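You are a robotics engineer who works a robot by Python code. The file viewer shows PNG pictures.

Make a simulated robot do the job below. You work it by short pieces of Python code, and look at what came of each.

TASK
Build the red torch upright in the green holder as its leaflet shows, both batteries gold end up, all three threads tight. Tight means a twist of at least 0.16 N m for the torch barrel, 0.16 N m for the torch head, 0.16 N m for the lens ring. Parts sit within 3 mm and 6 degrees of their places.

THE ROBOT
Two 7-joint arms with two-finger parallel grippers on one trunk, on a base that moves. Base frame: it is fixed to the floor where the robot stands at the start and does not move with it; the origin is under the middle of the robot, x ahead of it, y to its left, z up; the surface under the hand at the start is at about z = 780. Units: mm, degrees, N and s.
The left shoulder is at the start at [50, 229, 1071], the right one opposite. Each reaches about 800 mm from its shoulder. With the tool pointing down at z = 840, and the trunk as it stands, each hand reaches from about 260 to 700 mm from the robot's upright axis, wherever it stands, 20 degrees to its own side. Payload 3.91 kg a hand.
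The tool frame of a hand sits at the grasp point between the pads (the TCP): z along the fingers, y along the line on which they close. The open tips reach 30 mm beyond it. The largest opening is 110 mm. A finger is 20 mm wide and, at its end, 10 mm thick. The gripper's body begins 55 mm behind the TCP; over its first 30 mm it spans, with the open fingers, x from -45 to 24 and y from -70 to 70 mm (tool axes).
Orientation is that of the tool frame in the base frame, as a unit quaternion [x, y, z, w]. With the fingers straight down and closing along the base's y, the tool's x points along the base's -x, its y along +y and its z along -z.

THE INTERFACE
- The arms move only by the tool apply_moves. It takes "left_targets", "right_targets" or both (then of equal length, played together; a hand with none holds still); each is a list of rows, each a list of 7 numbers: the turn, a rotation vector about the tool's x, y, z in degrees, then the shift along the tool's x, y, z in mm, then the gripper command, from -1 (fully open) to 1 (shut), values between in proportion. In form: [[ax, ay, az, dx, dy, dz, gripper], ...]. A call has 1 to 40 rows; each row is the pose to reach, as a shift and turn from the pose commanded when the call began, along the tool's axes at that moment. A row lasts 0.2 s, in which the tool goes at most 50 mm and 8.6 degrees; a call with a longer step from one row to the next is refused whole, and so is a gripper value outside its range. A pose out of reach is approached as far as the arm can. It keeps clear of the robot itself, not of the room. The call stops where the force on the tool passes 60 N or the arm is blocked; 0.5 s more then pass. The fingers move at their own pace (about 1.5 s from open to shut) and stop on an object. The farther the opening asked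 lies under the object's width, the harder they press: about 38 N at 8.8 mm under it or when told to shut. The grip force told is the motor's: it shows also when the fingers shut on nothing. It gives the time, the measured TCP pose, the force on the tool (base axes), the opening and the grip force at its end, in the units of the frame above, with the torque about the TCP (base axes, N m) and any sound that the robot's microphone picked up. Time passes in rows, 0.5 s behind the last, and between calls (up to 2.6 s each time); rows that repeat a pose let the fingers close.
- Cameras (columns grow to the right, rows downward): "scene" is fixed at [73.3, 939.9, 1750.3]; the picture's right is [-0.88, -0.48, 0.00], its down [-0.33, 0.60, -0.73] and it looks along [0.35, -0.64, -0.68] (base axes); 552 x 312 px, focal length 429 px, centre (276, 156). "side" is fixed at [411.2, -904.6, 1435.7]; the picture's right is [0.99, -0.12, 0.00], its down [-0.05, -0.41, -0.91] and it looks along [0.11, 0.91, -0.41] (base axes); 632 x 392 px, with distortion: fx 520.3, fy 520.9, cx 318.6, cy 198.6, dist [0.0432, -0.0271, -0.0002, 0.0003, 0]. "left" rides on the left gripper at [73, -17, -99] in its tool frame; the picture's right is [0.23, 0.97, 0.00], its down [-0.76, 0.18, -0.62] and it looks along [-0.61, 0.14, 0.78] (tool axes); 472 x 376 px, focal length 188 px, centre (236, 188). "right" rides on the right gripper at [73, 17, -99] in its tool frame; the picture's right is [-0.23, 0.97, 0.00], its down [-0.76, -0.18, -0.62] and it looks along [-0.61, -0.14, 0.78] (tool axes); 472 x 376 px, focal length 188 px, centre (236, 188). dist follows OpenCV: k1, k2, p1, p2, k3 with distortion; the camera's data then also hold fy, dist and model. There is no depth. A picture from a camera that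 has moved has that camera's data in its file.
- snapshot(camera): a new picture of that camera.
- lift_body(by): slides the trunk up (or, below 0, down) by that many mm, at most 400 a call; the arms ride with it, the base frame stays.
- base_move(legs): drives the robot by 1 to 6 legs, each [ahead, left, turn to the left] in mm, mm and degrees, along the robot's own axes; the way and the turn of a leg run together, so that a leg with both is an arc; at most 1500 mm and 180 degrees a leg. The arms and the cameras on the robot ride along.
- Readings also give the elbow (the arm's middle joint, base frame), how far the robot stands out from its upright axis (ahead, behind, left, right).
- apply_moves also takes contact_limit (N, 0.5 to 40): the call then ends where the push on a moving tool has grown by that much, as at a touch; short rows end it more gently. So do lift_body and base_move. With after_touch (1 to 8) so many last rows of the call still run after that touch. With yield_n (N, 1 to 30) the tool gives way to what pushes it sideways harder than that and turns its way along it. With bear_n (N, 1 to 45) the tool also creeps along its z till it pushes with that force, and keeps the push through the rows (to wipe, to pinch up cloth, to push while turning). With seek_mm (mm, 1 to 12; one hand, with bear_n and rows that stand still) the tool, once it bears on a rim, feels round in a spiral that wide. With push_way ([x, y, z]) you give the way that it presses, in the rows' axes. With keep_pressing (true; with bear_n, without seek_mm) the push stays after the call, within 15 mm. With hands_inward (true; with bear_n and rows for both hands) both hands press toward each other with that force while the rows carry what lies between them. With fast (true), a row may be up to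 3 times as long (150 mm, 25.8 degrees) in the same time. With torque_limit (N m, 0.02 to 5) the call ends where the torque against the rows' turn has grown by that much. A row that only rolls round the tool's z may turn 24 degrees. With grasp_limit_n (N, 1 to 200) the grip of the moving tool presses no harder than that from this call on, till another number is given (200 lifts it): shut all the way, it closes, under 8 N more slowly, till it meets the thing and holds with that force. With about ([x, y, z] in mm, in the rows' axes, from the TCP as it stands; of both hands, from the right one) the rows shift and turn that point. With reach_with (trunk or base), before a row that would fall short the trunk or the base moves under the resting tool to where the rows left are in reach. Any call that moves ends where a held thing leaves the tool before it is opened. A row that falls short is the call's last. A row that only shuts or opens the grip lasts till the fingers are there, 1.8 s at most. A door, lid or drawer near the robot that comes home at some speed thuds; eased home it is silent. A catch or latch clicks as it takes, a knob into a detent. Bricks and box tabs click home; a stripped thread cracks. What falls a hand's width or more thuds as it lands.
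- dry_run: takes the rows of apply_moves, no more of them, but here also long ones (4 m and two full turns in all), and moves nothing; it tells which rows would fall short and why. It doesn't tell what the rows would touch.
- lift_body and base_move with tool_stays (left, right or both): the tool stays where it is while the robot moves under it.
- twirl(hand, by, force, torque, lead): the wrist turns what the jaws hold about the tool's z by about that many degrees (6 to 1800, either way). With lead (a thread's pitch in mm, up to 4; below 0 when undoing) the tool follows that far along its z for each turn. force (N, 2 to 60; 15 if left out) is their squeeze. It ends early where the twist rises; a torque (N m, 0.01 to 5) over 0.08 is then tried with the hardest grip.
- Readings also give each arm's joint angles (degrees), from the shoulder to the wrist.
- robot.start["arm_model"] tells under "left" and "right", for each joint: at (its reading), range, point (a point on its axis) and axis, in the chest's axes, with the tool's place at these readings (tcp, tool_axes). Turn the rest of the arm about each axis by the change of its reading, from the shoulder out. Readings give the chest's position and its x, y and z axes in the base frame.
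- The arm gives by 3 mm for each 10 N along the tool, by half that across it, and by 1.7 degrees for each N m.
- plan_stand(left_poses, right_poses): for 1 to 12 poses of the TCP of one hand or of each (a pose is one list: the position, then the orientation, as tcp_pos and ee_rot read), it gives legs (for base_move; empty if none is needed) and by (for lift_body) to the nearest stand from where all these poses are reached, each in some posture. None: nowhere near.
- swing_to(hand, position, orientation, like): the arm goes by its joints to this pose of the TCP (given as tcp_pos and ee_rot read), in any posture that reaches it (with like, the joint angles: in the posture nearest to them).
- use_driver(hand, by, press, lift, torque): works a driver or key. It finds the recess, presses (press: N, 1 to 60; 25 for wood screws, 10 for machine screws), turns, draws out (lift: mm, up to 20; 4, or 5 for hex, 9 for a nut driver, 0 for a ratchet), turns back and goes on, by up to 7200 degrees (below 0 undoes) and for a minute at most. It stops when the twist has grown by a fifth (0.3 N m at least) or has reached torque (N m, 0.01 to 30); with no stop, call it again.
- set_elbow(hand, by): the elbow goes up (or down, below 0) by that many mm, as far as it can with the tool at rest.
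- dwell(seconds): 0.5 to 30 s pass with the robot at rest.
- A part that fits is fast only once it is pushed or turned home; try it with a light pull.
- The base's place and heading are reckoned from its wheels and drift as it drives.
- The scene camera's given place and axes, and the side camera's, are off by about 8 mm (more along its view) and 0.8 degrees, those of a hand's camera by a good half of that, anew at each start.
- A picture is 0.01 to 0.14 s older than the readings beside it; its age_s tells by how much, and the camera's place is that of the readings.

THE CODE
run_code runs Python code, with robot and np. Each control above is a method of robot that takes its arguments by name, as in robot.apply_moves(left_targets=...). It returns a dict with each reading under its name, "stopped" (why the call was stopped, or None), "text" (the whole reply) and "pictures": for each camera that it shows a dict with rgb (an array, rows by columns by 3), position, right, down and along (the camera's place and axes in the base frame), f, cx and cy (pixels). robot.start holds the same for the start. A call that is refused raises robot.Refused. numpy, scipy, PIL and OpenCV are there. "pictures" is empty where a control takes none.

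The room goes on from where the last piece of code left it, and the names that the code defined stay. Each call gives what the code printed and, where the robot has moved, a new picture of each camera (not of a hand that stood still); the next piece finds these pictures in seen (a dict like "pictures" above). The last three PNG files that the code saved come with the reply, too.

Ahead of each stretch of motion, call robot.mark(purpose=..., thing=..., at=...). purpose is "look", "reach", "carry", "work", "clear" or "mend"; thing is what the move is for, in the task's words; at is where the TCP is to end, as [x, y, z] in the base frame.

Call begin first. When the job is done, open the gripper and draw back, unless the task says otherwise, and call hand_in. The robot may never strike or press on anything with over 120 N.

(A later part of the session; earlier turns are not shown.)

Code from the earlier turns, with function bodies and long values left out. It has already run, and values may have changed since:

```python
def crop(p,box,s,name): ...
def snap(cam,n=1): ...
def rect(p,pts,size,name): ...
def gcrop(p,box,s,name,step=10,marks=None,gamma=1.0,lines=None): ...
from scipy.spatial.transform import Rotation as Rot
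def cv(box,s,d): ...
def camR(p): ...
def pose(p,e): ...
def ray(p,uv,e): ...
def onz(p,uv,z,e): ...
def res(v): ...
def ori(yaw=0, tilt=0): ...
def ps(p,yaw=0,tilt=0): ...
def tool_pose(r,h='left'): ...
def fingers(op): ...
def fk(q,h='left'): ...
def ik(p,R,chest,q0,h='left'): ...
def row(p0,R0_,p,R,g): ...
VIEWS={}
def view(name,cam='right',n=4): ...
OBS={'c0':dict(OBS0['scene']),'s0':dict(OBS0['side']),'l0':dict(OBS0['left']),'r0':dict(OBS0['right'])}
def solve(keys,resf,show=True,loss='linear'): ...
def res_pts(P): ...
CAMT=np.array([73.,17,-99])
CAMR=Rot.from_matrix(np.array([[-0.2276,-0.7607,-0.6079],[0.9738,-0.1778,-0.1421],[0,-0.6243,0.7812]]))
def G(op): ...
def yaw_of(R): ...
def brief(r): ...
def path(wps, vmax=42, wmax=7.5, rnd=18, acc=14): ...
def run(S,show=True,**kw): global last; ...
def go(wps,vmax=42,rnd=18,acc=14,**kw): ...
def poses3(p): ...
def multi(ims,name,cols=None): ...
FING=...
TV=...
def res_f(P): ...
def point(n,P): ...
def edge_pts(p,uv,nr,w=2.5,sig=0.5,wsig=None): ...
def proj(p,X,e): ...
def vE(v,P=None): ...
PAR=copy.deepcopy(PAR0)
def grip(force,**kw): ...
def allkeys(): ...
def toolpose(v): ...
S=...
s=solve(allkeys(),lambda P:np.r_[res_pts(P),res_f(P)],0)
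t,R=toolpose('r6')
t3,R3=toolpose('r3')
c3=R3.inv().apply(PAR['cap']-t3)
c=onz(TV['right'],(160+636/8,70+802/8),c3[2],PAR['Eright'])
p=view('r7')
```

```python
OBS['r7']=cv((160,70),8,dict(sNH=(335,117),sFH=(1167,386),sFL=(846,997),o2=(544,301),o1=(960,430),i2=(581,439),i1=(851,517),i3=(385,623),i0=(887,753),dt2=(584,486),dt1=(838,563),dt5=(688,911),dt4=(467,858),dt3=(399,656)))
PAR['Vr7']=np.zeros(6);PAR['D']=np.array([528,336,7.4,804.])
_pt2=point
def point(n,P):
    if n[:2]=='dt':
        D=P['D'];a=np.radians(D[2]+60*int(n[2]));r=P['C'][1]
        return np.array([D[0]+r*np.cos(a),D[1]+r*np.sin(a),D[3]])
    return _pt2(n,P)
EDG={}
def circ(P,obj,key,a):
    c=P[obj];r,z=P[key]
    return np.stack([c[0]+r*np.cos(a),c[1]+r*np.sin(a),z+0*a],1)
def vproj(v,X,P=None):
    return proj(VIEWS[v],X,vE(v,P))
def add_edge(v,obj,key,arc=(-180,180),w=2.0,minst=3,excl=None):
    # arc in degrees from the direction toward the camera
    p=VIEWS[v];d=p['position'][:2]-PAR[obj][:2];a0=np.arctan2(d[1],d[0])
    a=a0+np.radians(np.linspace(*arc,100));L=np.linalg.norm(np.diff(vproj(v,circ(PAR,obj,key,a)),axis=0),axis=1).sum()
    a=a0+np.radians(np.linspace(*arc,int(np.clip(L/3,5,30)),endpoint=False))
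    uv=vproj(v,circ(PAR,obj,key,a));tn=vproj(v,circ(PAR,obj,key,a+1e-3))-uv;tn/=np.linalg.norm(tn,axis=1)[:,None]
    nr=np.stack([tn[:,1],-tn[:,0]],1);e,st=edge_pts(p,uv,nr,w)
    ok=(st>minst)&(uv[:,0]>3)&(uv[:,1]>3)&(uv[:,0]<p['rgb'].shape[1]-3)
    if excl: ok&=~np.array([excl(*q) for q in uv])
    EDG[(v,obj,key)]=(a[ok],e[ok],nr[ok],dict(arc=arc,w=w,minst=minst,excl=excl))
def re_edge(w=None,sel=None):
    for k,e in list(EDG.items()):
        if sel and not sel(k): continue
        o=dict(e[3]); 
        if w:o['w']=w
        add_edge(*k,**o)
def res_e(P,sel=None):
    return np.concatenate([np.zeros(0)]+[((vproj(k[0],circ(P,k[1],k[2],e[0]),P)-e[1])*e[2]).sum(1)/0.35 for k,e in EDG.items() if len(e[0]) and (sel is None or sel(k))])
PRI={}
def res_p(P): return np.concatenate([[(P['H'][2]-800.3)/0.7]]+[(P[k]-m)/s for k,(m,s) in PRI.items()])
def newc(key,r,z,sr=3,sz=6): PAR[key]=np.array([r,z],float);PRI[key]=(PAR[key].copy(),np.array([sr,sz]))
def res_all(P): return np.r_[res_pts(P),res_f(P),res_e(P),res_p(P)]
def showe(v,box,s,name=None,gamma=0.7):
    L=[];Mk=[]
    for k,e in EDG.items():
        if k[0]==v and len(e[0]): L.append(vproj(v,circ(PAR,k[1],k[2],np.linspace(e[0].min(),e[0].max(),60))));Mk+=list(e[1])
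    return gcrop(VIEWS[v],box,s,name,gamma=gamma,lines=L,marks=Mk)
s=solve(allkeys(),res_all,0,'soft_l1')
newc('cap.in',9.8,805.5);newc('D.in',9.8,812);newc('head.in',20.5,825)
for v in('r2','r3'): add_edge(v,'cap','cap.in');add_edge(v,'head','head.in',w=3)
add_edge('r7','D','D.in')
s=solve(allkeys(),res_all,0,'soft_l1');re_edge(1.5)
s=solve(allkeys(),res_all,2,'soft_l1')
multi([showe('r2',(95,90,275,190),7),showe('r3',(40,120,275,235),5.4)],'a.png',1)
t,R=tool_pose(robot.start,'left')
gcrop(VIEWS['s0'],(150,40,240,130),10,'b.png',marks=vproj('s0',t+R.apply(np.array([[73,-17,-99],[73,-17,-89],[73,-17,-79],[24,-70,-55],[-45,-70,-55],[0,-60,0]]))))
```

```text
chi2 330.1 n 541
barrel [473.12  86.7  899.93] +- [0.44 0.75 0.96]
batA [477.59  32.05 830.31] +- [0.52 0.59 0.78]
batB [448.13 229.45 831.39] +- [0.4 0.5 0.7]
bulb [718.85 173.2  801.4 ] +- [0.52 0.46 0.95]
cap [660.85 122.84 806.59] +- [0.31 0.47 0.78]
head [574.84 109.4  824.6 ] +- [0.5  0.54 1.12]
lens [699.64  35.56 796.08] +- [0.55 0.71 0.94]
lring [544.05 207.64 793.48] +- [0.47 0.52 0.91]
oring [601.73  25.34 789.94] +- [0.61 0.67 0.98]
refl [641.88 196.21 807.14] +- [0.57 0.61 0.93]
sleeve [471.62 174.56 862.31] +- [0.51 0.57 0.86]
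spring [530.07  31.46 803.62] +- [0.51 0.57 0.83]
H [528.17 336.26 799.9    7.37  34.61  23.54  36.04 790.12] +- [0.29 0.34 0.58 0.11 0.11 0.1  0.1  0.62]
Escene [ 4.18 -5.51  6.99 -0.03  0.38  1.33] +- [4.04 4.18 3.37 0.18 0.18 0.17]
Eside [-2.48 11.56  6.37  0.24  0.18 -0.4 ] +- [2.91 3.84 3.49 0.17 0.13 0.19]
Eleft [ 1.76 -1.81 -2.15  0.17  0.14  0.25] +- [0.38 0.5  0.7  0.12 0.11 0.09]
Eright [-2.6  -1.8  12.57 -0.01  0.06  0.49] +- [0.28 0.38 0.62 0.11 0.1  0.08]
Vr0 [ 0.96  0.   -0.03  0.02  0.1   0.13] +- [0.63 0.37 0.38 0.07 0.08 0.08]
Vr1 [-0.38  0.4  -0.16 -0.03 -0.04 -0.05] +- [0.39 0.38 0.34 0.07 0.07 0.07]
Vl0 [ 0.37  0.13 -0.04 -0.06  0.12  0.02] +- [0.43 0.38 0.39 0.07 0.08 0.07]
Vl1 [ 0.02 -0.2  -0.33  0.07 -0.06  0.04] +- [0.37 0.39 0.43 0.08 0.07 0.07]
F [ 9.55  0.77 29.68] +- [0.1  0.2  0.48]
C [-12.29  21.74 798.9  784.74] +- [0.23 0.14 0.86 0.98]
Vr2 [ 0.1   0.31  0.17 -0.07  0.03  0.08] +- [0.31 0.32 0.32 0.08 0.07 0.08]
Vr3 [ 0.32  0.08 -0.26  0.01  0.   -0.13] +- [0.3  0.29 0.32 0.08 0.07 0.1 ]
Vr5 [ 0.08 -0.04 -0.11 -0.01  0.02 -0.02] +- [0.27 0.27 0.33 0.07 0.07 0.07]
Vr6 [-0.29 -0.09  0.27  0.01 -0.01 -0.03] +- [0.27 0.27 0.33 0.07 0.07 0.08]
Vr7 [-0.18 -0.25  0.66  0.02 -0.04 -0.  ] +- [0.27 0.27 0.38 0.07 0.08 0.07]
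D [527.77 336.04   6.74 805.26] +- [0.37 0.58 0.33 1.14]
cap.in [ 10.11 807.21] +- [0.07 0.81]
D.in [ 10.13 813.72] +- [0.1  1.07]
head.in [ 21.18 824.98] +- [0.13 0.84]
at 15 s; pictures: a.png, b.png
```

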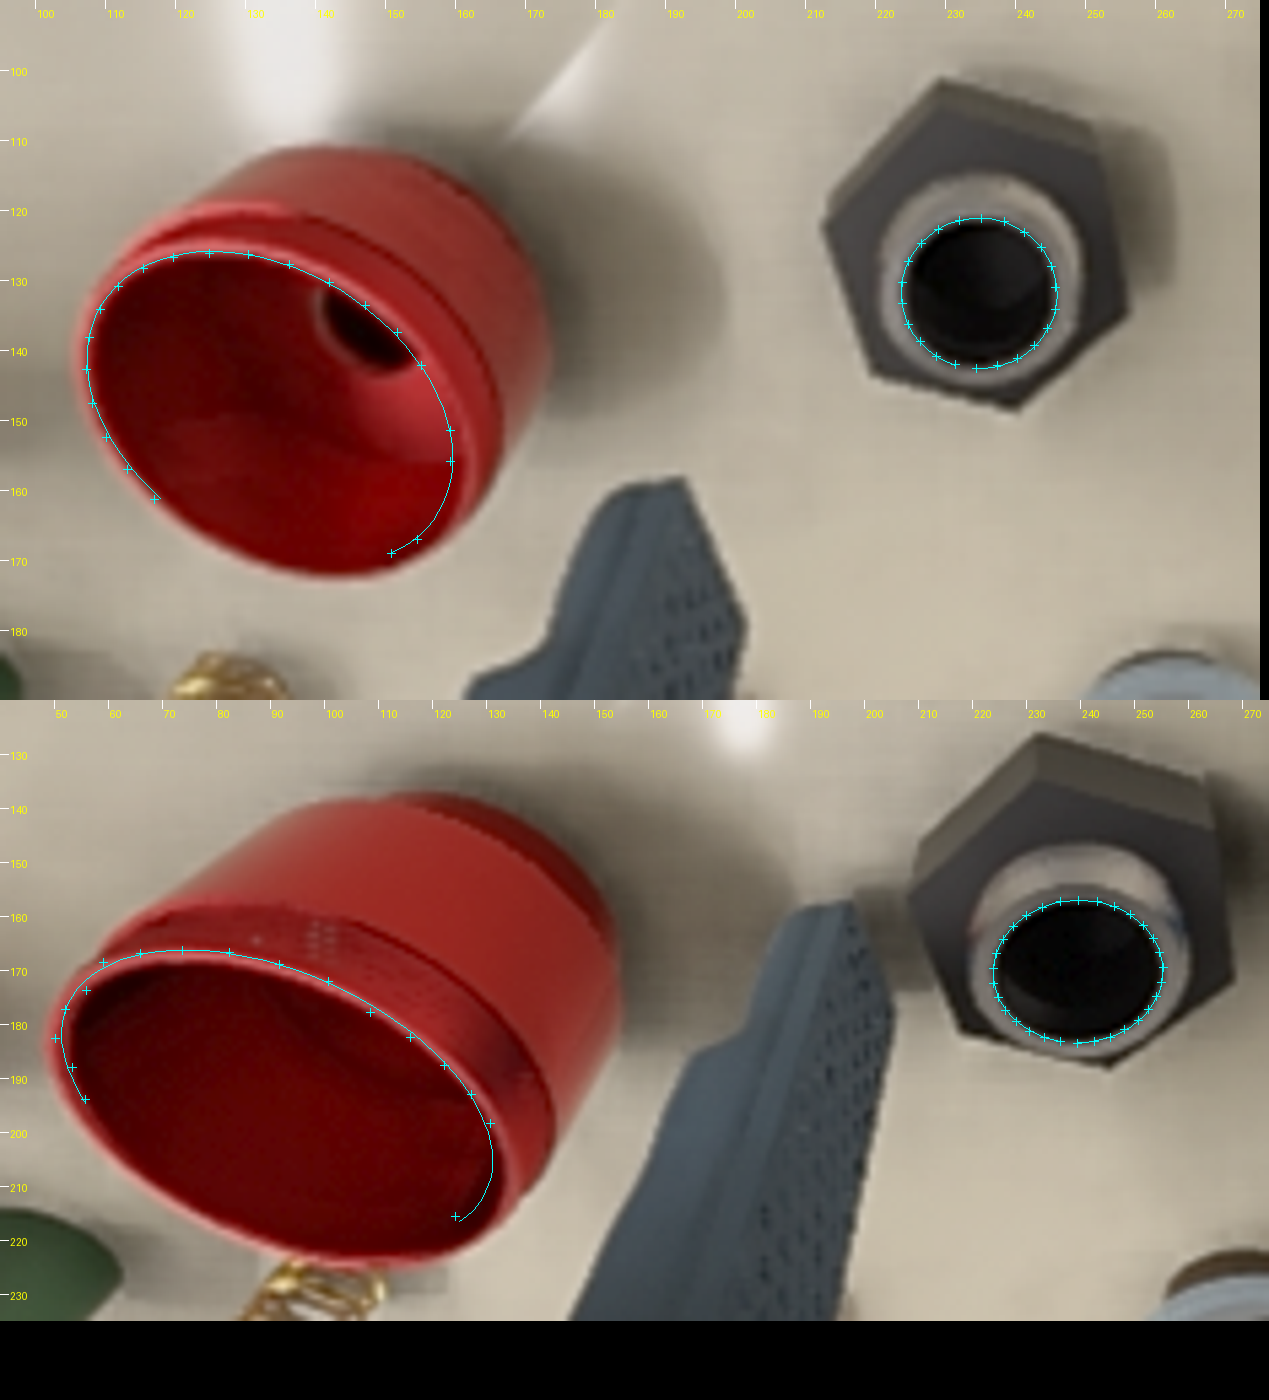

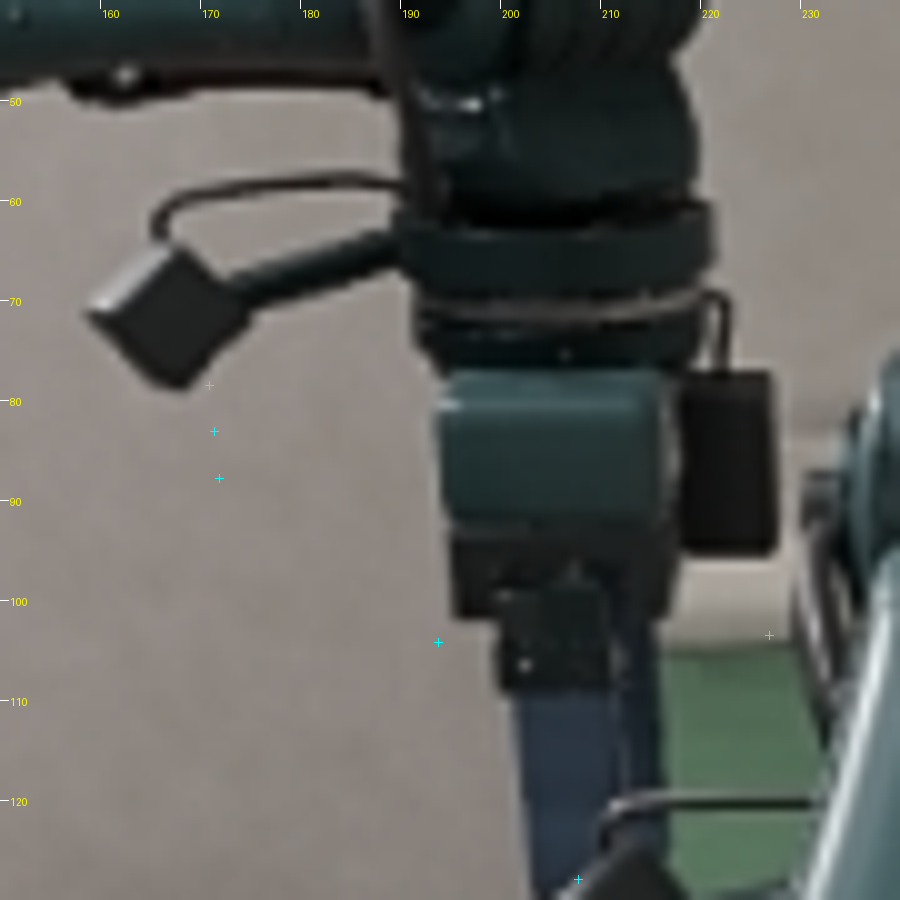

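```python
for k in list(EDG):
    if k[1]=='head': del EDG[k]
del PAR['head.in'],PRI['head.in']
robot.mark(purpose='reach',thing='spring',at=[530,31,826])
go([(530,335,895,-54,44),(532,31,895,-70,30),(530,31,865,-70,30)])
p=view('r8');poses3(p)
gcrop(p,(160,90,320,220),8,'a.png',gamma=0.8,marks=vproj('r8',np.array([PAR['spring'],np.r_[PAR['spring'][:2],784.5]])))
gcrop(p,(0,0,472,280),3,'b.png',step=20)
```

```text
12 rows
t 17.6 stopped: None | tcp [529.9  31.6 866. ] yaw -70.0 lean [ 0.19 -0.13] F [-0.4, 0.4, 0.0] M [0.01, -0.03, -0.01] open 29.6 grip 0.0 q [89.9, 64.6, -93.0, 124.6, -92.1, 87.4, -50.0] chest [161.9, 283.8, 1071.1]
    right joints allow a turn about the tool's z of: [220.0, -120.0]
cmd [530.  31. 865.] -70.0 | tcp [529.9  31.6 866. ] -69.96 | cam [530.26  31.7  864.54] -69.95 [ 0.23 -0.  ] | fk [ 369.05 -251.05 -205.15]
at 18 s; pictures: scene, right, side, a.png, b.png
```

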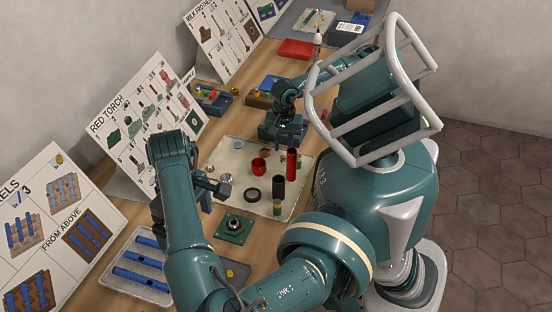

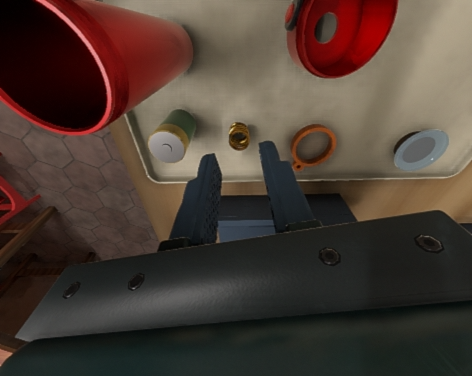

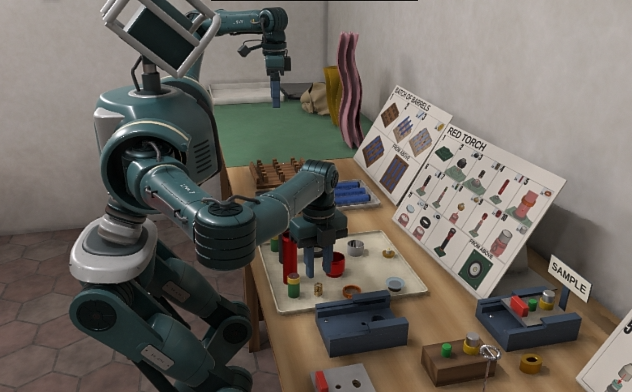

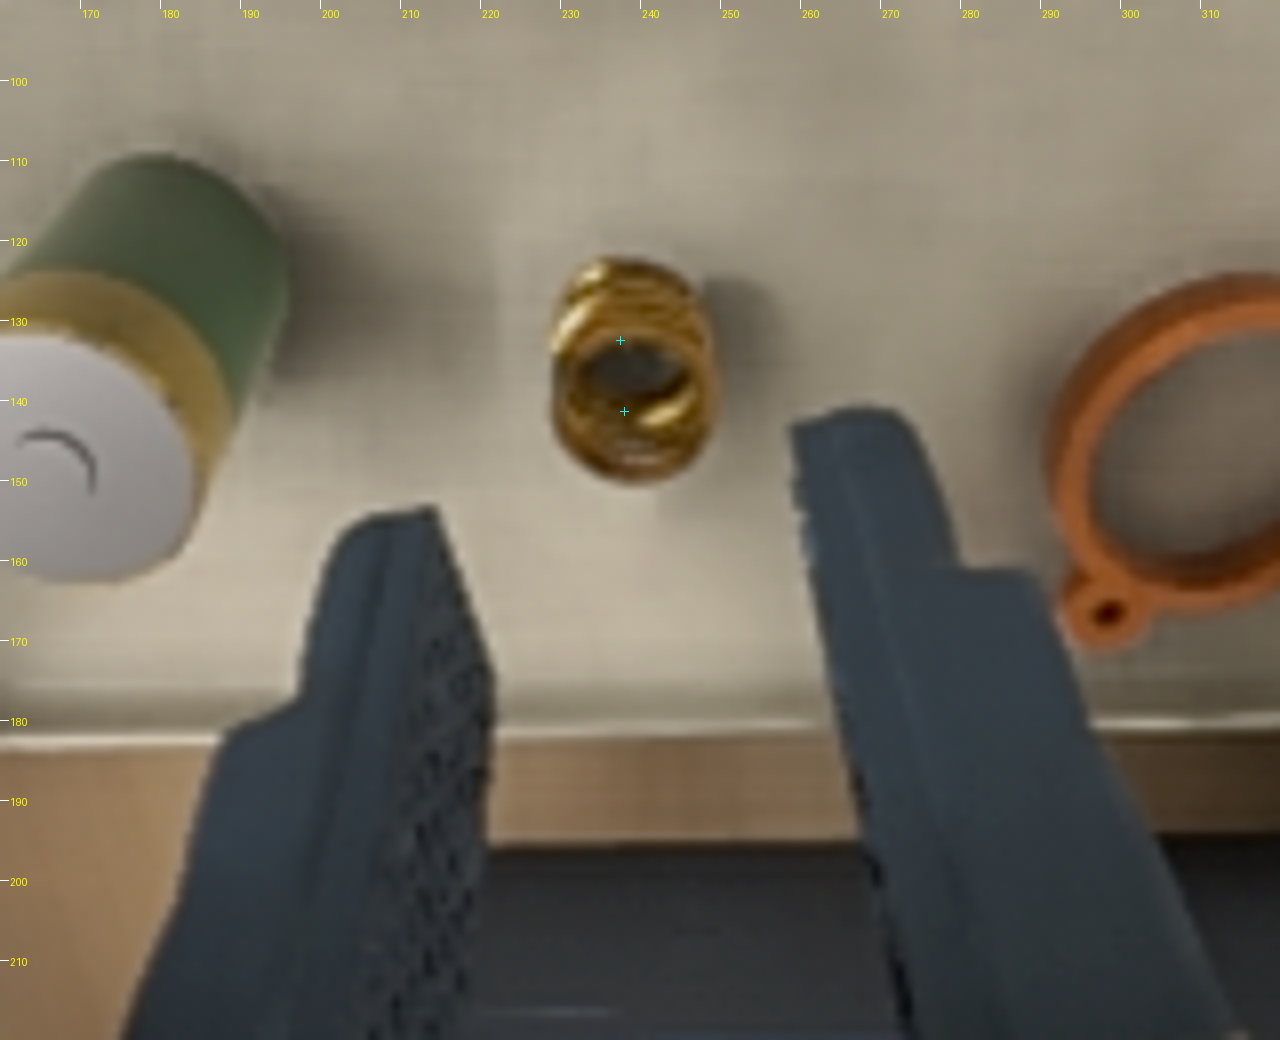

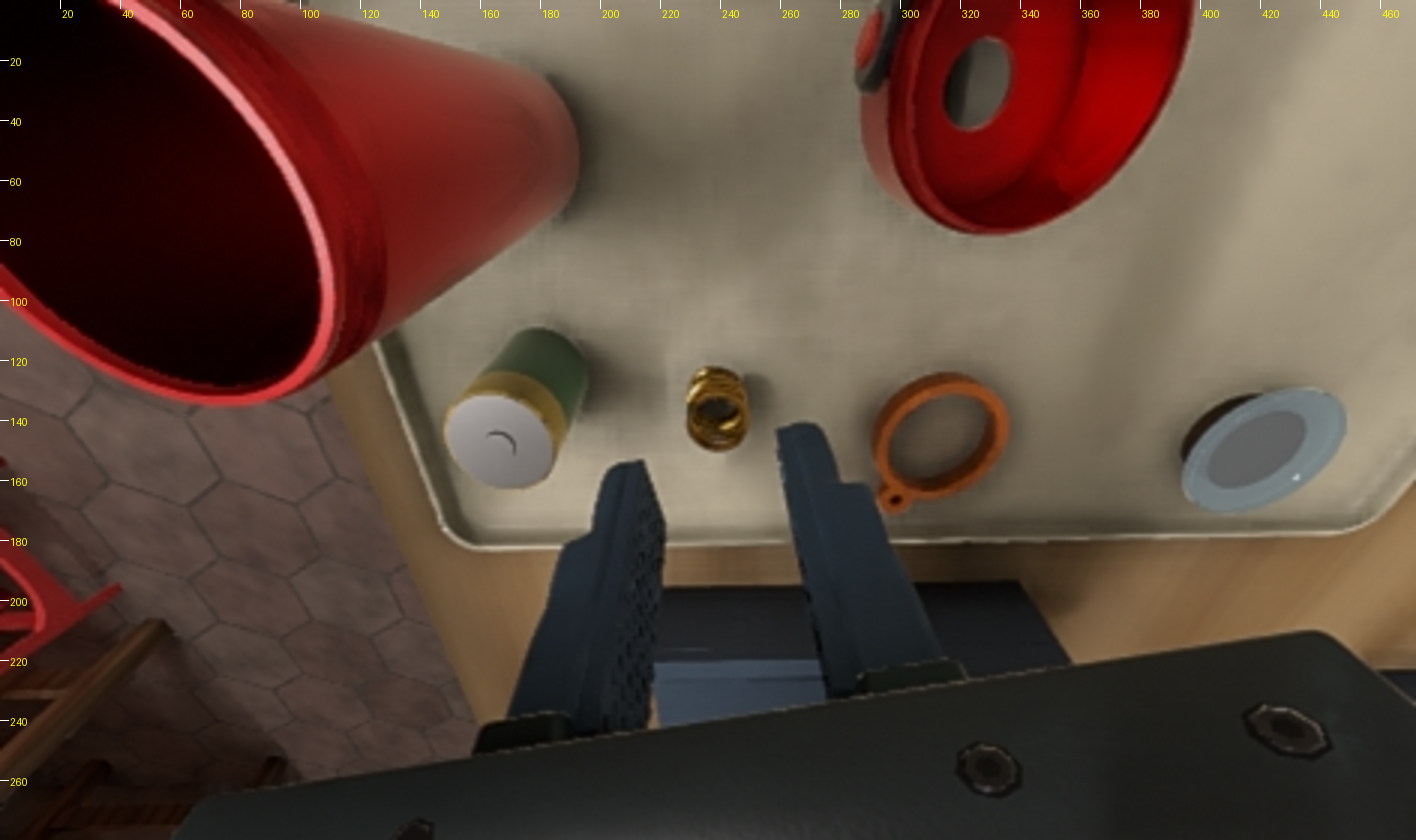

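```python
PAR['Vr8']=np.zeros(6);PAR['floor']=np.array([784.5])
LINK=[lambda P:P['C'][3]-P['floor'][0]]
def base(key): LINK.append(lambda P:P[key][1]-P['floor'][0])
def samer(a,b): LINK.append(lambda P:P[a][0]-P[b][0])
def samez(a,b): LINK.append(lambda P:P[a][1]-P[b][1])
def res_all(P): return np.r_[res_pts(P),res_f(P),res_e(P),res_p(P),[f(P)/0.1 for f in LINK]]
OBS['r8']=cv((0,0),3,dict(batA=(500,445),oring=(941,441),lens=(1264,453)))
OBS['r8'].update(cv((160,90),8,dict(spring=(635,409))))
FING.append(('right',29.7,[(160+437/8,90+504/8),(160+498/8,90+682/8),(160+788/8,90+426/8),(160+816/8,90+610/8)]))
s=solve(allkeys(),res_all,0,'soft_l1')
newc('barrel.in',13.5,901);newc('barrel.b',16,784.5);base('barrel.b')
newc('batA.t',12.8,830);newc('batA.b',12.8,784.5);base('batA.b');samer('batA.t','batA.b')
newc('oring.t',20,790);newc('oring.b',20,784.5);base('oring.b');samer('oring.t','oring.b');newc('oring.it',16.5,790);newc('oring.ib',16.5,784.5);base('oring.ib');samer('oring.it','oring.ib');samez('oring.t','oring.it')
newc('lens.t',20,796);newc('spring.t',8.3,804);newc('spring.b',8.3,785);samer('spring.t','spring.b');base('spring.b')
add_edge('r8','barrel','barrel.in',(-100,60),w=4);add_edge('r8','barrel','barrel.b',(-70,70),w=3)
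for v in('r0','r1','r2'): add_edge(v,'barrel','barrel.b',(-70,70))
for v in('r2','r8'):
    add_edge(v,'batA','batA.t',(100,260));add_edge(v,'batA','batA.b',(-70,70));add_edge(v,'lens','lens.t',(90,270));add_edge(v,'spring','spring.t',(95,270));add_edge(v,'spring','spring.b',(-70,80))
for v in('r8','r1'):
    add_edge(v,'oring','oring.b',(-80,85));add_edge(v,'oring','oring.it',(-80,85));add_edge(v,'oring','oring.ib',(110,255));add_edge(v,'oring','oring.t',(170,270))
s=solve(allkeys(),res_all,0,'soft_l1');re_edge(1.5)
s=solve(allkeys(),res_all,2,'soft_l1')
showe('r8',(0,0,472,190),3.2,'a.png')
```

```text
chi2 542.8 n 814
barrel [474.3   86.48 900.01] +- [0.31 0.38 0.75]
batA [477.93  31.98 830.27] +- [0.36 0.44 0.68]
batB [448.3  229.43 831.27] +- [0.38 0.48 0.69]
bulb [718.79 173.22 800.71] +- [0.49 0.43 0.89]
cap [660.75 122.39 805.37] +- [0.28 0.38 0.68]
head [575.49 111.12 824.37] +- [0.63 0.7  0.98]
lens [699.69  36.24 796.08] +- [0.42 0.51 0.75]
lring [544.16 207.62 793.14] +- [0.45 0.49 0.89]
oring [602.25  25.83 789.23] +- [0.36 0.44 0.8 ]
refl [641.93 196.22 806.72] +- [0.56 0.59 0.9 ]
sleeve [471.91 174.58 862.06] +- [0.49 0.56 0.84]
spring [530.47  30.91 803.34] +- [0.33 0.43 0.74]
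H [528.24 336.13 799.7    7.39  34.54  23.49  35.99 789.75] +- [0.27 0.31 0.58 0.1  0.11 0.1  0.1  0.61]
Escene [ 3.18 -6.17  8.64 -0.07  0.4   1.19] +- [3.86 4.23 3.32 0.18 0.17 0.17]
Eside [-0.04 11.05  8.27  0.2   0.09 -0.33] +- [2.69 3.34 3.22 0.15 0.12 0.16]
Eleft [ 1.71 -1.6  -1.49  0.24  0.15  0.25] +- [0.38 0.51 0.63 0.12 0.11 0.09]
Eright [-2.51 -1.15 13.38  0.26  0.04  0.46] +- [0.22 0.35 0.54 0.07 0.08 0.07]
Vr0 [ 1.14  0.22 -0.04 -0.05  0.11  0.17] +- [0.65 0.38 0.37 0.07 0.08 0.09]
Vr1 [-0.32  0.76  0.24 -0.07 -0.02 -0.07] +- [0.37 0.43 0.31 0.07 0.06 0.06]
Vl0 [ 0.34  0.19 -0.04 -0.07  0.11  0.02] +- [0.42 0.39 0.38 0.08 0.08 0.07]
Vl1 [-0.11 -0.19 -0.29  0.08 -0.07  0.04] +- [0.38 0.39 0.42 0.08 0.08 0.07]
F [ 9.45  0.49 29.47] +- [0.09 0.15 0.5 ]
C [-12.35  21.86 797.14 782.51] +- [0.22 0.12 0.7  0.65]
Vr2 [ 0.16  0.38  0.   -0.02  0.   -0.03] +- [0.3  0.32 0.3  0.07 0.06 0.06]
Vr3 [ 0.09 -0.51 -0.12  0.05  0.01  0.  ] +- [0.27 0.31 0.36 0.08 0.07 0.08]
Vr5 [ 0.1  -0.07 -0.14 -0.01  0.02 -0.02] +- [0.27 0.28 0.33 0.07 0.07 0.07]
Vr6 [-0.28 -0.19  0.17  0.01 -0.01 -0.03] +- [0.27 0.27 0.32 0.07 0.07 0.08]
Vr7 [-0.17 -0.34  0.53  0.02 -0.04  0.  ] +- [0.26 0.28 0.36 0.07 0.08 0.07]
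D [528.12 335.4    6.74 804.04] +- [0.36 0.54 0.33 1.08]
cap.in [ 10.15 805.59] +- [0.05 0.66]
D.in [ 10.17 812.61] +- [0.09 1.01]
Vr8 [-0.56  0.78 -0.04 -0.   -0.07 -0.02] +- [0.34 0.36 0.31 0.07 0.07 0.06]
floor [782.49] +- [0.64]
barrel.in [ 13.85 902.44] +- [0.12 0.69]
barrel.b [ 15.63 782.46] +- [0.12 0.64]
batA.t [ 12.8 830. ] +- [0.13 0.69]
batA.b [ 12.83 782.51] +- [0.13 0.65]
oring.t [ 19.97 790.79] +- [0.15 0.74]
oring.b [ 19.91 782.49] +- [0.13 0.65]
oring.it [ 16.71 790.77] +- [0.11 0.74]
oring.ib [ 16.69 782.48] +- [0.13 0.65]
lens.t [ 21.74 794.36] +- [0.19 0.74]
spring.t [  8.54 804.32] +- [0.13 0.73]
spring.b [  8.55 782.49] +- [0.13 0.65]
at 18 s; pictures: a.png
```

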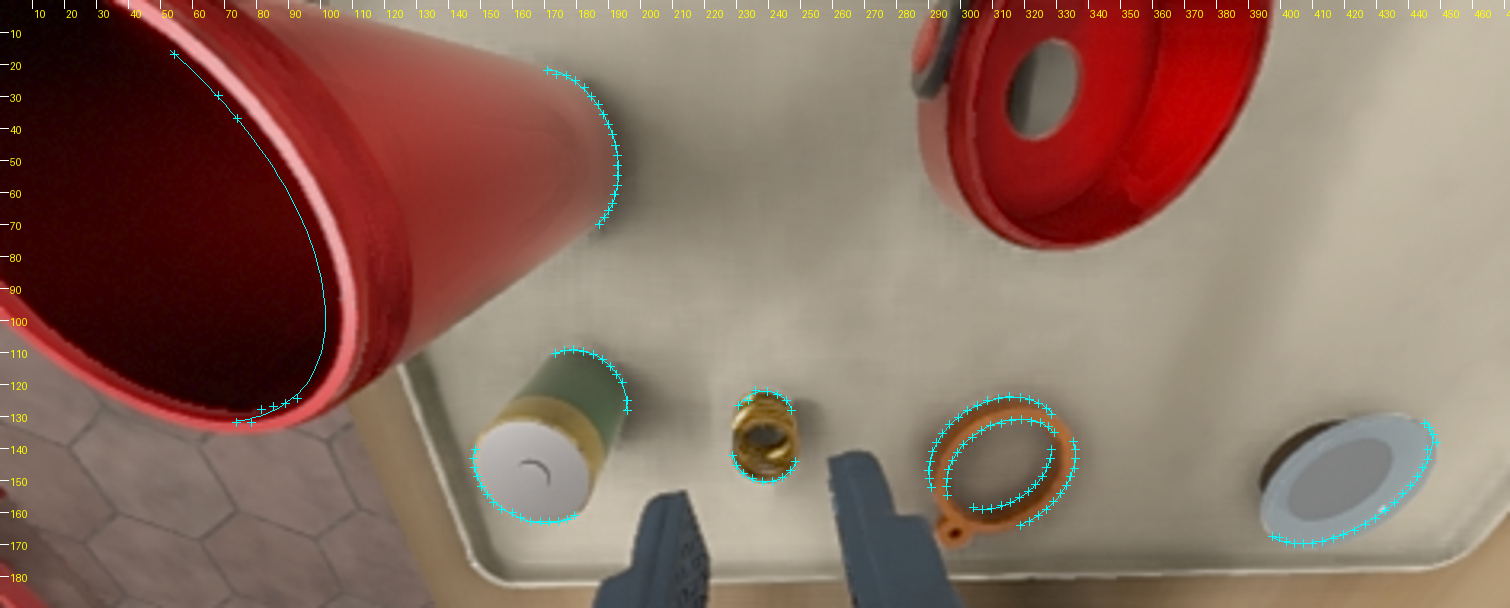

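```python
PAR['barrel.in'][:]=[13.5,900]
add_edge('r8','barrel','barrel.in',(-130,50),w=5,minst=12)
s=solve(allkeys(),res_all,0,'soft_l1');re_edge(1.5)
s=solve(allkeys(),res_all,0,'soft_l1')
def pr(*ks):
    for k in ks: print(k,PAR[k])
pr('barrel','barrel.in','barrel.b','spring','spring.t','floor','H','D','D.in','Eright','Vr8')
showe('r8',(0,0,472,190),3.2,'b.png')
t,R=toolpose('r8');print(t)
x,y=PAR['spring'][:2]
go([(x,y,827,-70,30)],vmax=16,acc=8)
grip(9)
p=view('r9');poses3(p)
def tcirc(c,r,z,a=None):
    a=np.linspace(0,2*np.pi,60) if a is None else a
    return proj(TV['right'],np.stack([c[0]+r*np.cos(a),c[1]+r*np.sin(a),z+0*a],1),PAR['Eright'])
gcrop(p,(195,120,285,210),12,'a.png',gamma=0.8,lines=[tcirc((0,0),8.4,z) for z in (827-804.3,827-782.5)])
```

```text
barrel [474.35  86.39 900.1 ]
barrel.in [ 14.17 900.9 ]
barrel.b [ 15.65 782.58]
spring [530.56  30.79 803.43]
spring.t [  8.46 804.56]
floor [782.62]
H [528.27 336.09 799.68   7.39  34.57  23.51  36.01 789.79]
D [528.11 335.43   6.76 804.16]
D.in [ 10.18 812.71]
Eright [-2.5  -1.37 13.19  0.15  0.03  0.45]
Vr8 [-0.5   0.66 -0.18 -0.07 -0.08 -0.02]
[529.67  31.11 865.16]
4 rows
t 18.8 stopped: None | tcp [530.3  30.5 827.1] yaw -70.0 lean [ 0.19 -0.13] F [-0.4, -1.0, 0.0] M [0.0, -0.03, -0.05] open 29.6 grip 0.1 q [86.3, 63.8, -96.9, 123.5, -97.4, 82.3, -49.9] chest [160.9, 281.7, 1072.3]
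    right joints allow a turn about the tool's z of: [220.0, -120.0]
1 rows
t 20.2 stopped: None | tcp [530.3  30.5 827.1] yaw -70.0 lean [ 0.19 -0.13] F [0.1, 0.1, 0.5] M [0.0, 0.01, 0.01] open 17.1 grip 9.7 q [86.2, 63.8, -96.9, 123.5, -97.4, 82.3, -49.9] chest [160.9, 281.7, 1072.3]
    right_mean force: [-0.16, 0.01, -0.02]
    right joints allow a turn about the tool's z of: [220.0, -120.0]
cmd [530.56  30.79 827.  ] -70.0 | tcp [530.3  30.5 827.1] -69.96 | cam [531.92  31.5  827.31] -70.00 [ 0.25 -0.05] | fk [ 369.55 -250.52 -245.07]
at 20 s; pictures: scene, right, side, b.png, a.png
```

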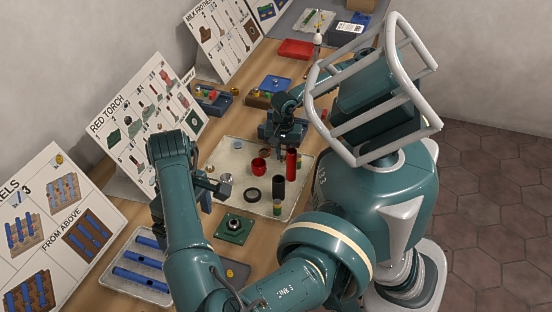

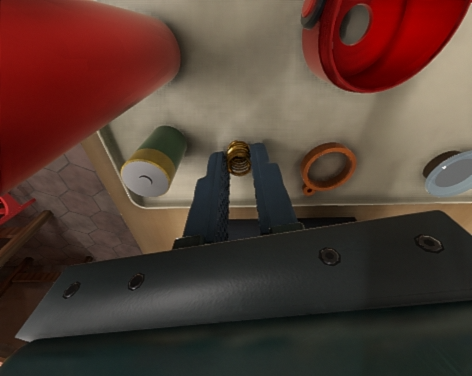

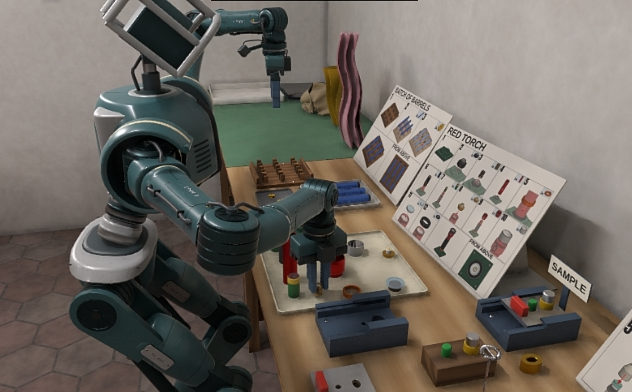

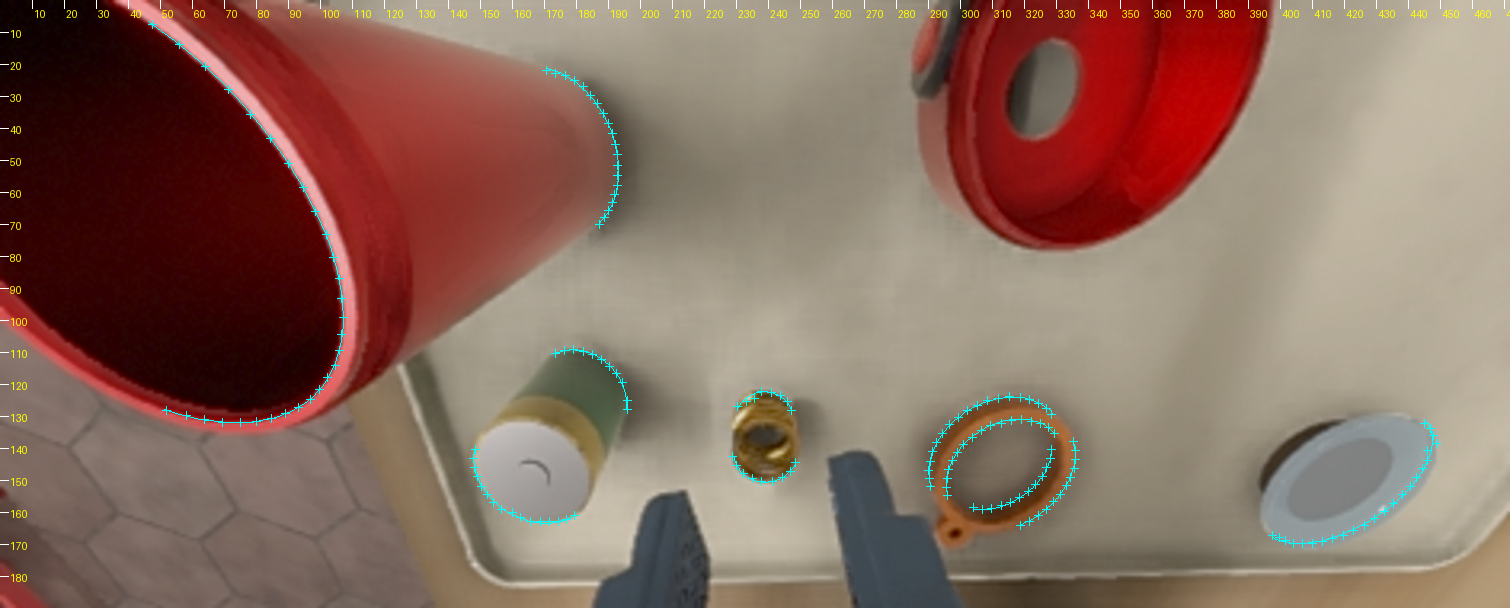

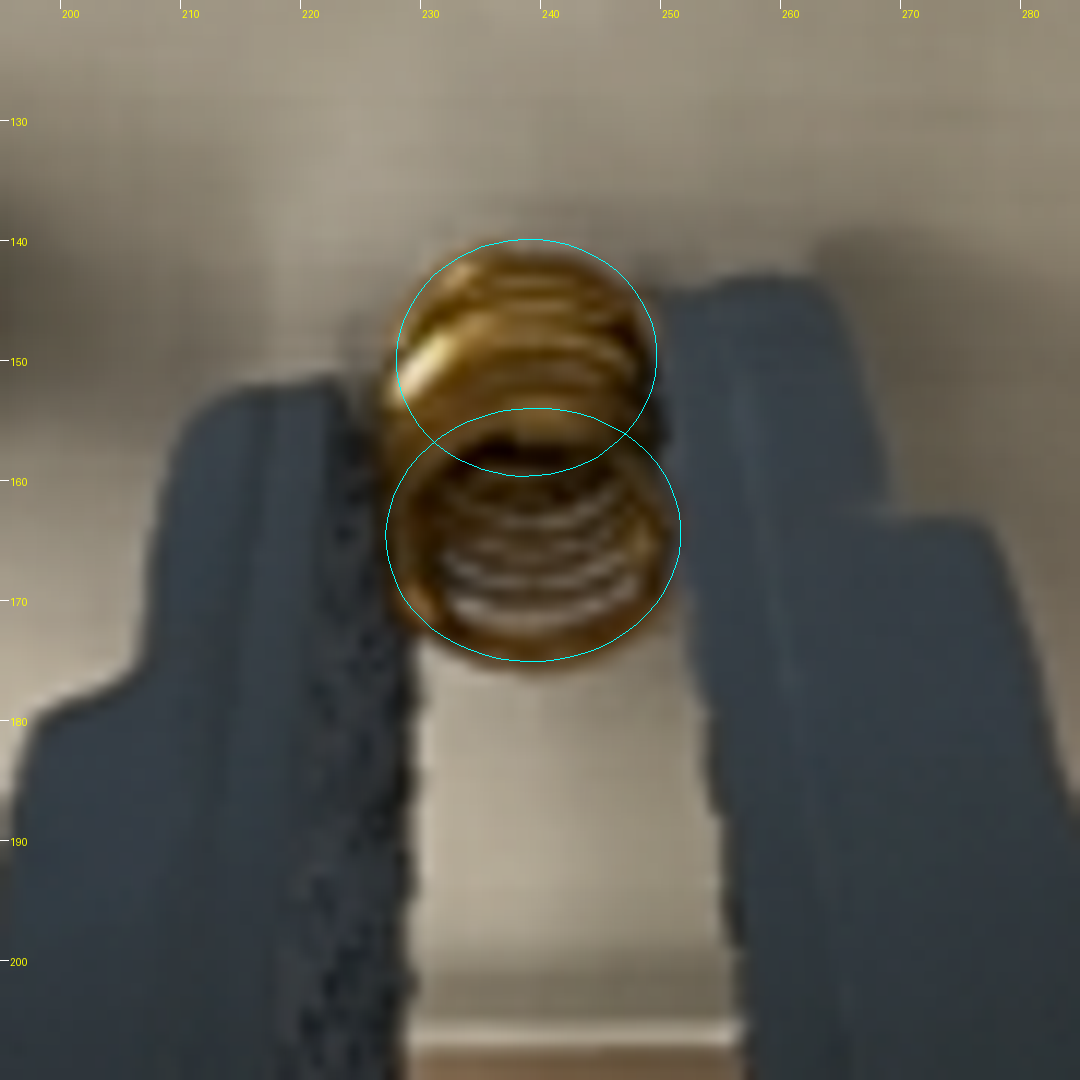

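```python
robot.mark(purpose='carry',thing='spring',at=[528.2,335.8,844])
go([(x,y,895,-70,0),(528.3,335.8,895,-90,0),(528.3,335.8,868,-90,0)])
p=view('r10');poses3(p)
HM=['sNL','sNH','sFL','sFH']+[a+str(i) for a in 'oi' for i in range(6)]
gcrop(p,(160,60,320,210),8,'a.png',gamma=0.7,marks=vproj('r10',np.array([point(n,PAR) for n in HM])),lines=[vproj('r10',circ(PAR,'D','D.in',np.linspace(0,6.3,60)))])
```

```text
12 rows
t 22.9 stopped: None | tcp [528.8 336.  868. ] yaw -90.0 lean [-0.08  0.24] F [-0.1, 1.1, -0.1] M [0.01, -0.02, -0.01] open 17.1 grip 9.7 q [91.4, 7.1, -93.6, 99.6, -89.1, 86.2, 2.3] chest [161.4, 281.7, 1071.9]
    right joints allow a turn about the tool's z of: [170.0, -170.0]
cmd [528.3 335.8 868. ] -90.0 | tcp [528.8 336.  868. ] -90.00 | cam [529.06 336.03 867.28] -89.96 [-0.11  0.2 ] | fk [ 366.94   53.16 -202.33]
at 23 s; pictures: scene, right, side, a.png
```

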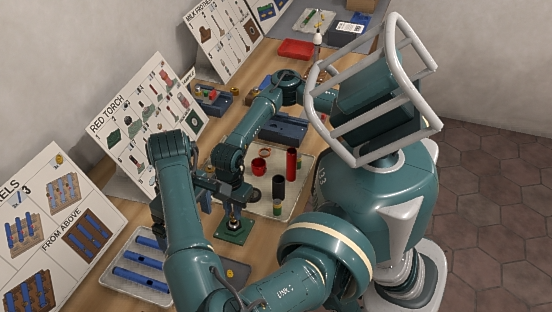

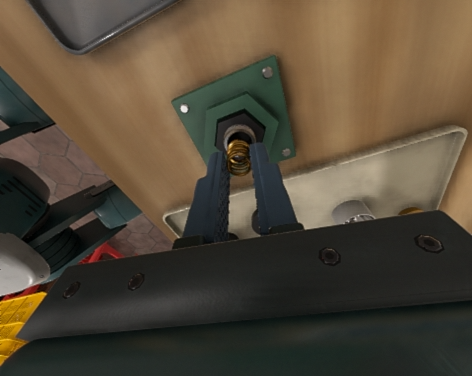

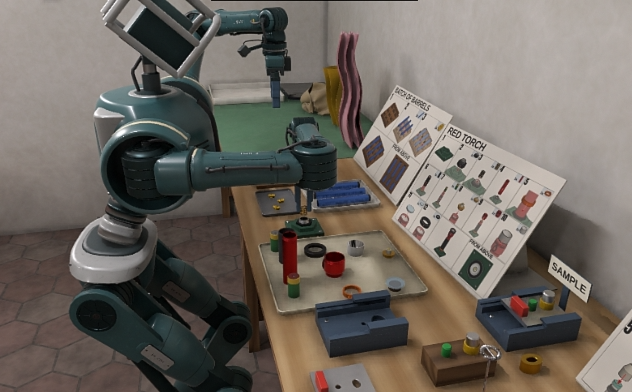

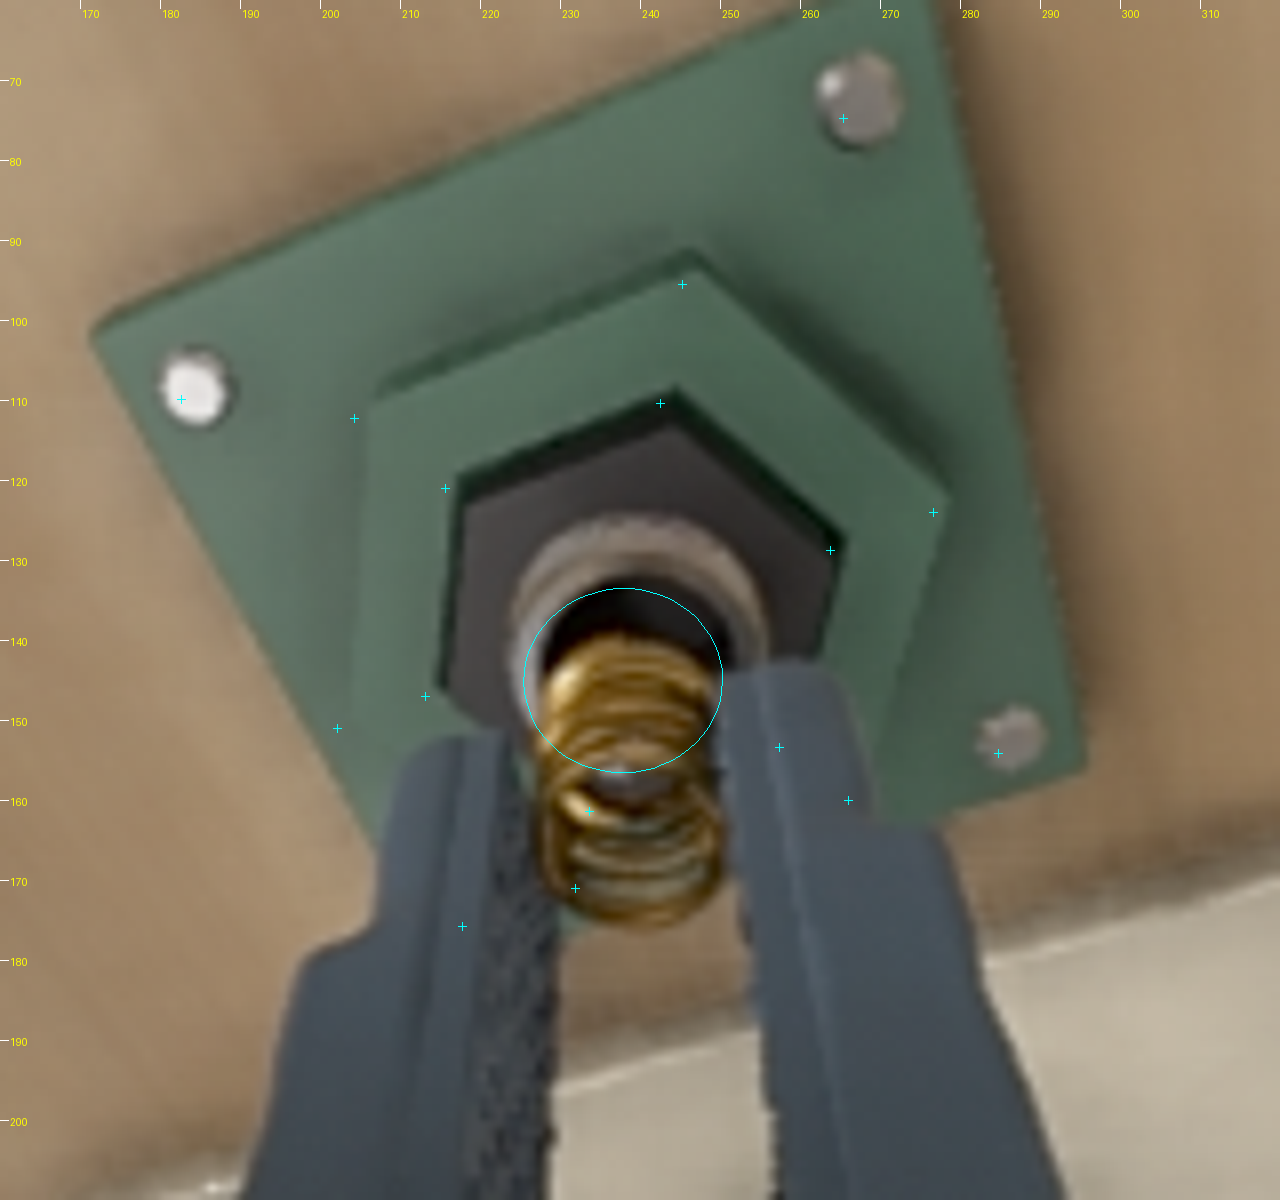

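```python
def fuse(v,cmd=None):
    p=VIEWS[v]
    if 'pos0' not in p: p['pos0']=np.array(p['position'])
    Rc=Rot.from_matrix(camR(p))*CAMR.inv(); tc=p['pos0']-Rc.apply(CAMT)
    L=[tc,p['tcp']]+([np.array(cmd)] if cmd is not None else [])
    p['position']=np.mean(L,0)+Rc.apply(CAMT)
for v,c in dict(r0=None,r1=None,r2=[664,122,885],r3=[660.7,122,820.5],r5=[527.6,336,858],r6=None,r7=[528.8,335.5,833],r8=[530,31,865],r9=[530.56,30.79,827],r10=[528.3,335.8,868]).items(): fuse(v,c)
VS=np.array([.5,.5,.5,.12,.12,.12])
OBS['r10']=cv((160,60),8,dict(sNH=(195,391),sFH=(861,103),sFL=(1011,739),o1=(695,267),o2=(372,402),o0=(951,497),i1=(678,384),i2=(457,473),i0=(849,538),i3=(436,686),dt1=(674,426),dt2=(468,503),dt0=(833,563)))
PAR['Vr10']=np.zeros(6)
s=solve(allkeys(),res_all,0,'soft_l1');add_edge('r10','D','D.in',(-80,80))
LINK.append(lambda P:(P['D.in'][1]-P['D'][3])-(P['cap.in'][1]-P['C'][2]));samer('D.in','cap.in')
s=solve(allkeys(),res_all,0,'soft_l1');print(2*s.cost)
pr('floor','H','D','D.in','Eright','F',*[k for k in PAR if k[0]=='V'])
t,R=toolpose('r10');print(t,np.degrees(R.apply([0,0,1])[:2]),'spring foot',t+R.apply([-0.3,-0.1,44.5]))
```

```text
515.2354217665911
floor [782.99]
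H [528.85 336.   799.53   7.36  34.6   23.61  35.99 789.66]
D [528.62 335.52   6.86 804.25]
D.in [ 10.14 812.77]
Eright [-2.29 -1.34 13.27  0.17 -0.05  0.47]
F [ 9.46  0.5  29.43]
Vr0 [ 1.5   0.06 -0.02 -0.04  0.14  0.2 ]
Vr1 [-0.27  0.98  0.02 -0.01 -0.02 -0.09]
Vl0 [ 0.34  0.15 -0.11 -0.07  0.12  0.05]
Vl1 [-0.02 -0.11 -0.26  0.07 -0.06  0.07]
Vr2 [ 0.18  0.33  0.04 -0.01  0.02 -0.04]
Vr3 [ 0.32 -0.24  0.01  0.07  0.05  0.01]
Vr5 [ 0.1  -0.11 -0.14 -0.03  0.04 -0.04]
Vr6 [-0.05 -0.48  0.08  0.04  0.02 -0.04]
Vr7 [-0.21 -0.17  0.57  0.   -0.05 -0.01]
Vr8 [-0.15  0.47 -0.21 -0.09 -0.07 -0.03]
Vr10 [-0.45  0.55  0.44 -0.1  -0.07  0.03]
[527.95 335.24 867.87] [-0.17  0.11] spring foot [527.72 335.02 823.37]
at 23 s; pictures: none, as the robot has not moved
```

```python
S=[[529,336.2,864,-90,0]]+[[529.1,336.3,z,-90,0] for z in (860,857,854,851,848,846,844.3)]
run(S,contact_limit=3)
p=view('r11');poses3(p)
gcrop(p,(160,60,320,210),8,'a.png',gamma=0.7)
```

```text
8 rows
t 24.8 stopped: None | tcp [529.  334.9 844.5] yaw -89.8 lean [-0.    0.32] F [-0.1, -0.6, -0.4] M [0.04, 0.03, 0.02] open 17.1 grip 9.9 q [89.2, 6.8, -95.7, 99.0, -91.7, 84.2, 2.0] chest [161.4, 281.6, 1071.9]
    right joints allow a turn about the tool's z of: [170.0, -170.0]
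cmd [529.1 336.3 844.3] -90.0 | tcp [529.  334.9 844.5] -89.84 | cam [530.61 335.77 844.16] -89.82 [0.05 0.41] | fk [ 367.97   53.86 -226.21]
at 25 s; pictures: scene, right, side, a.png
```

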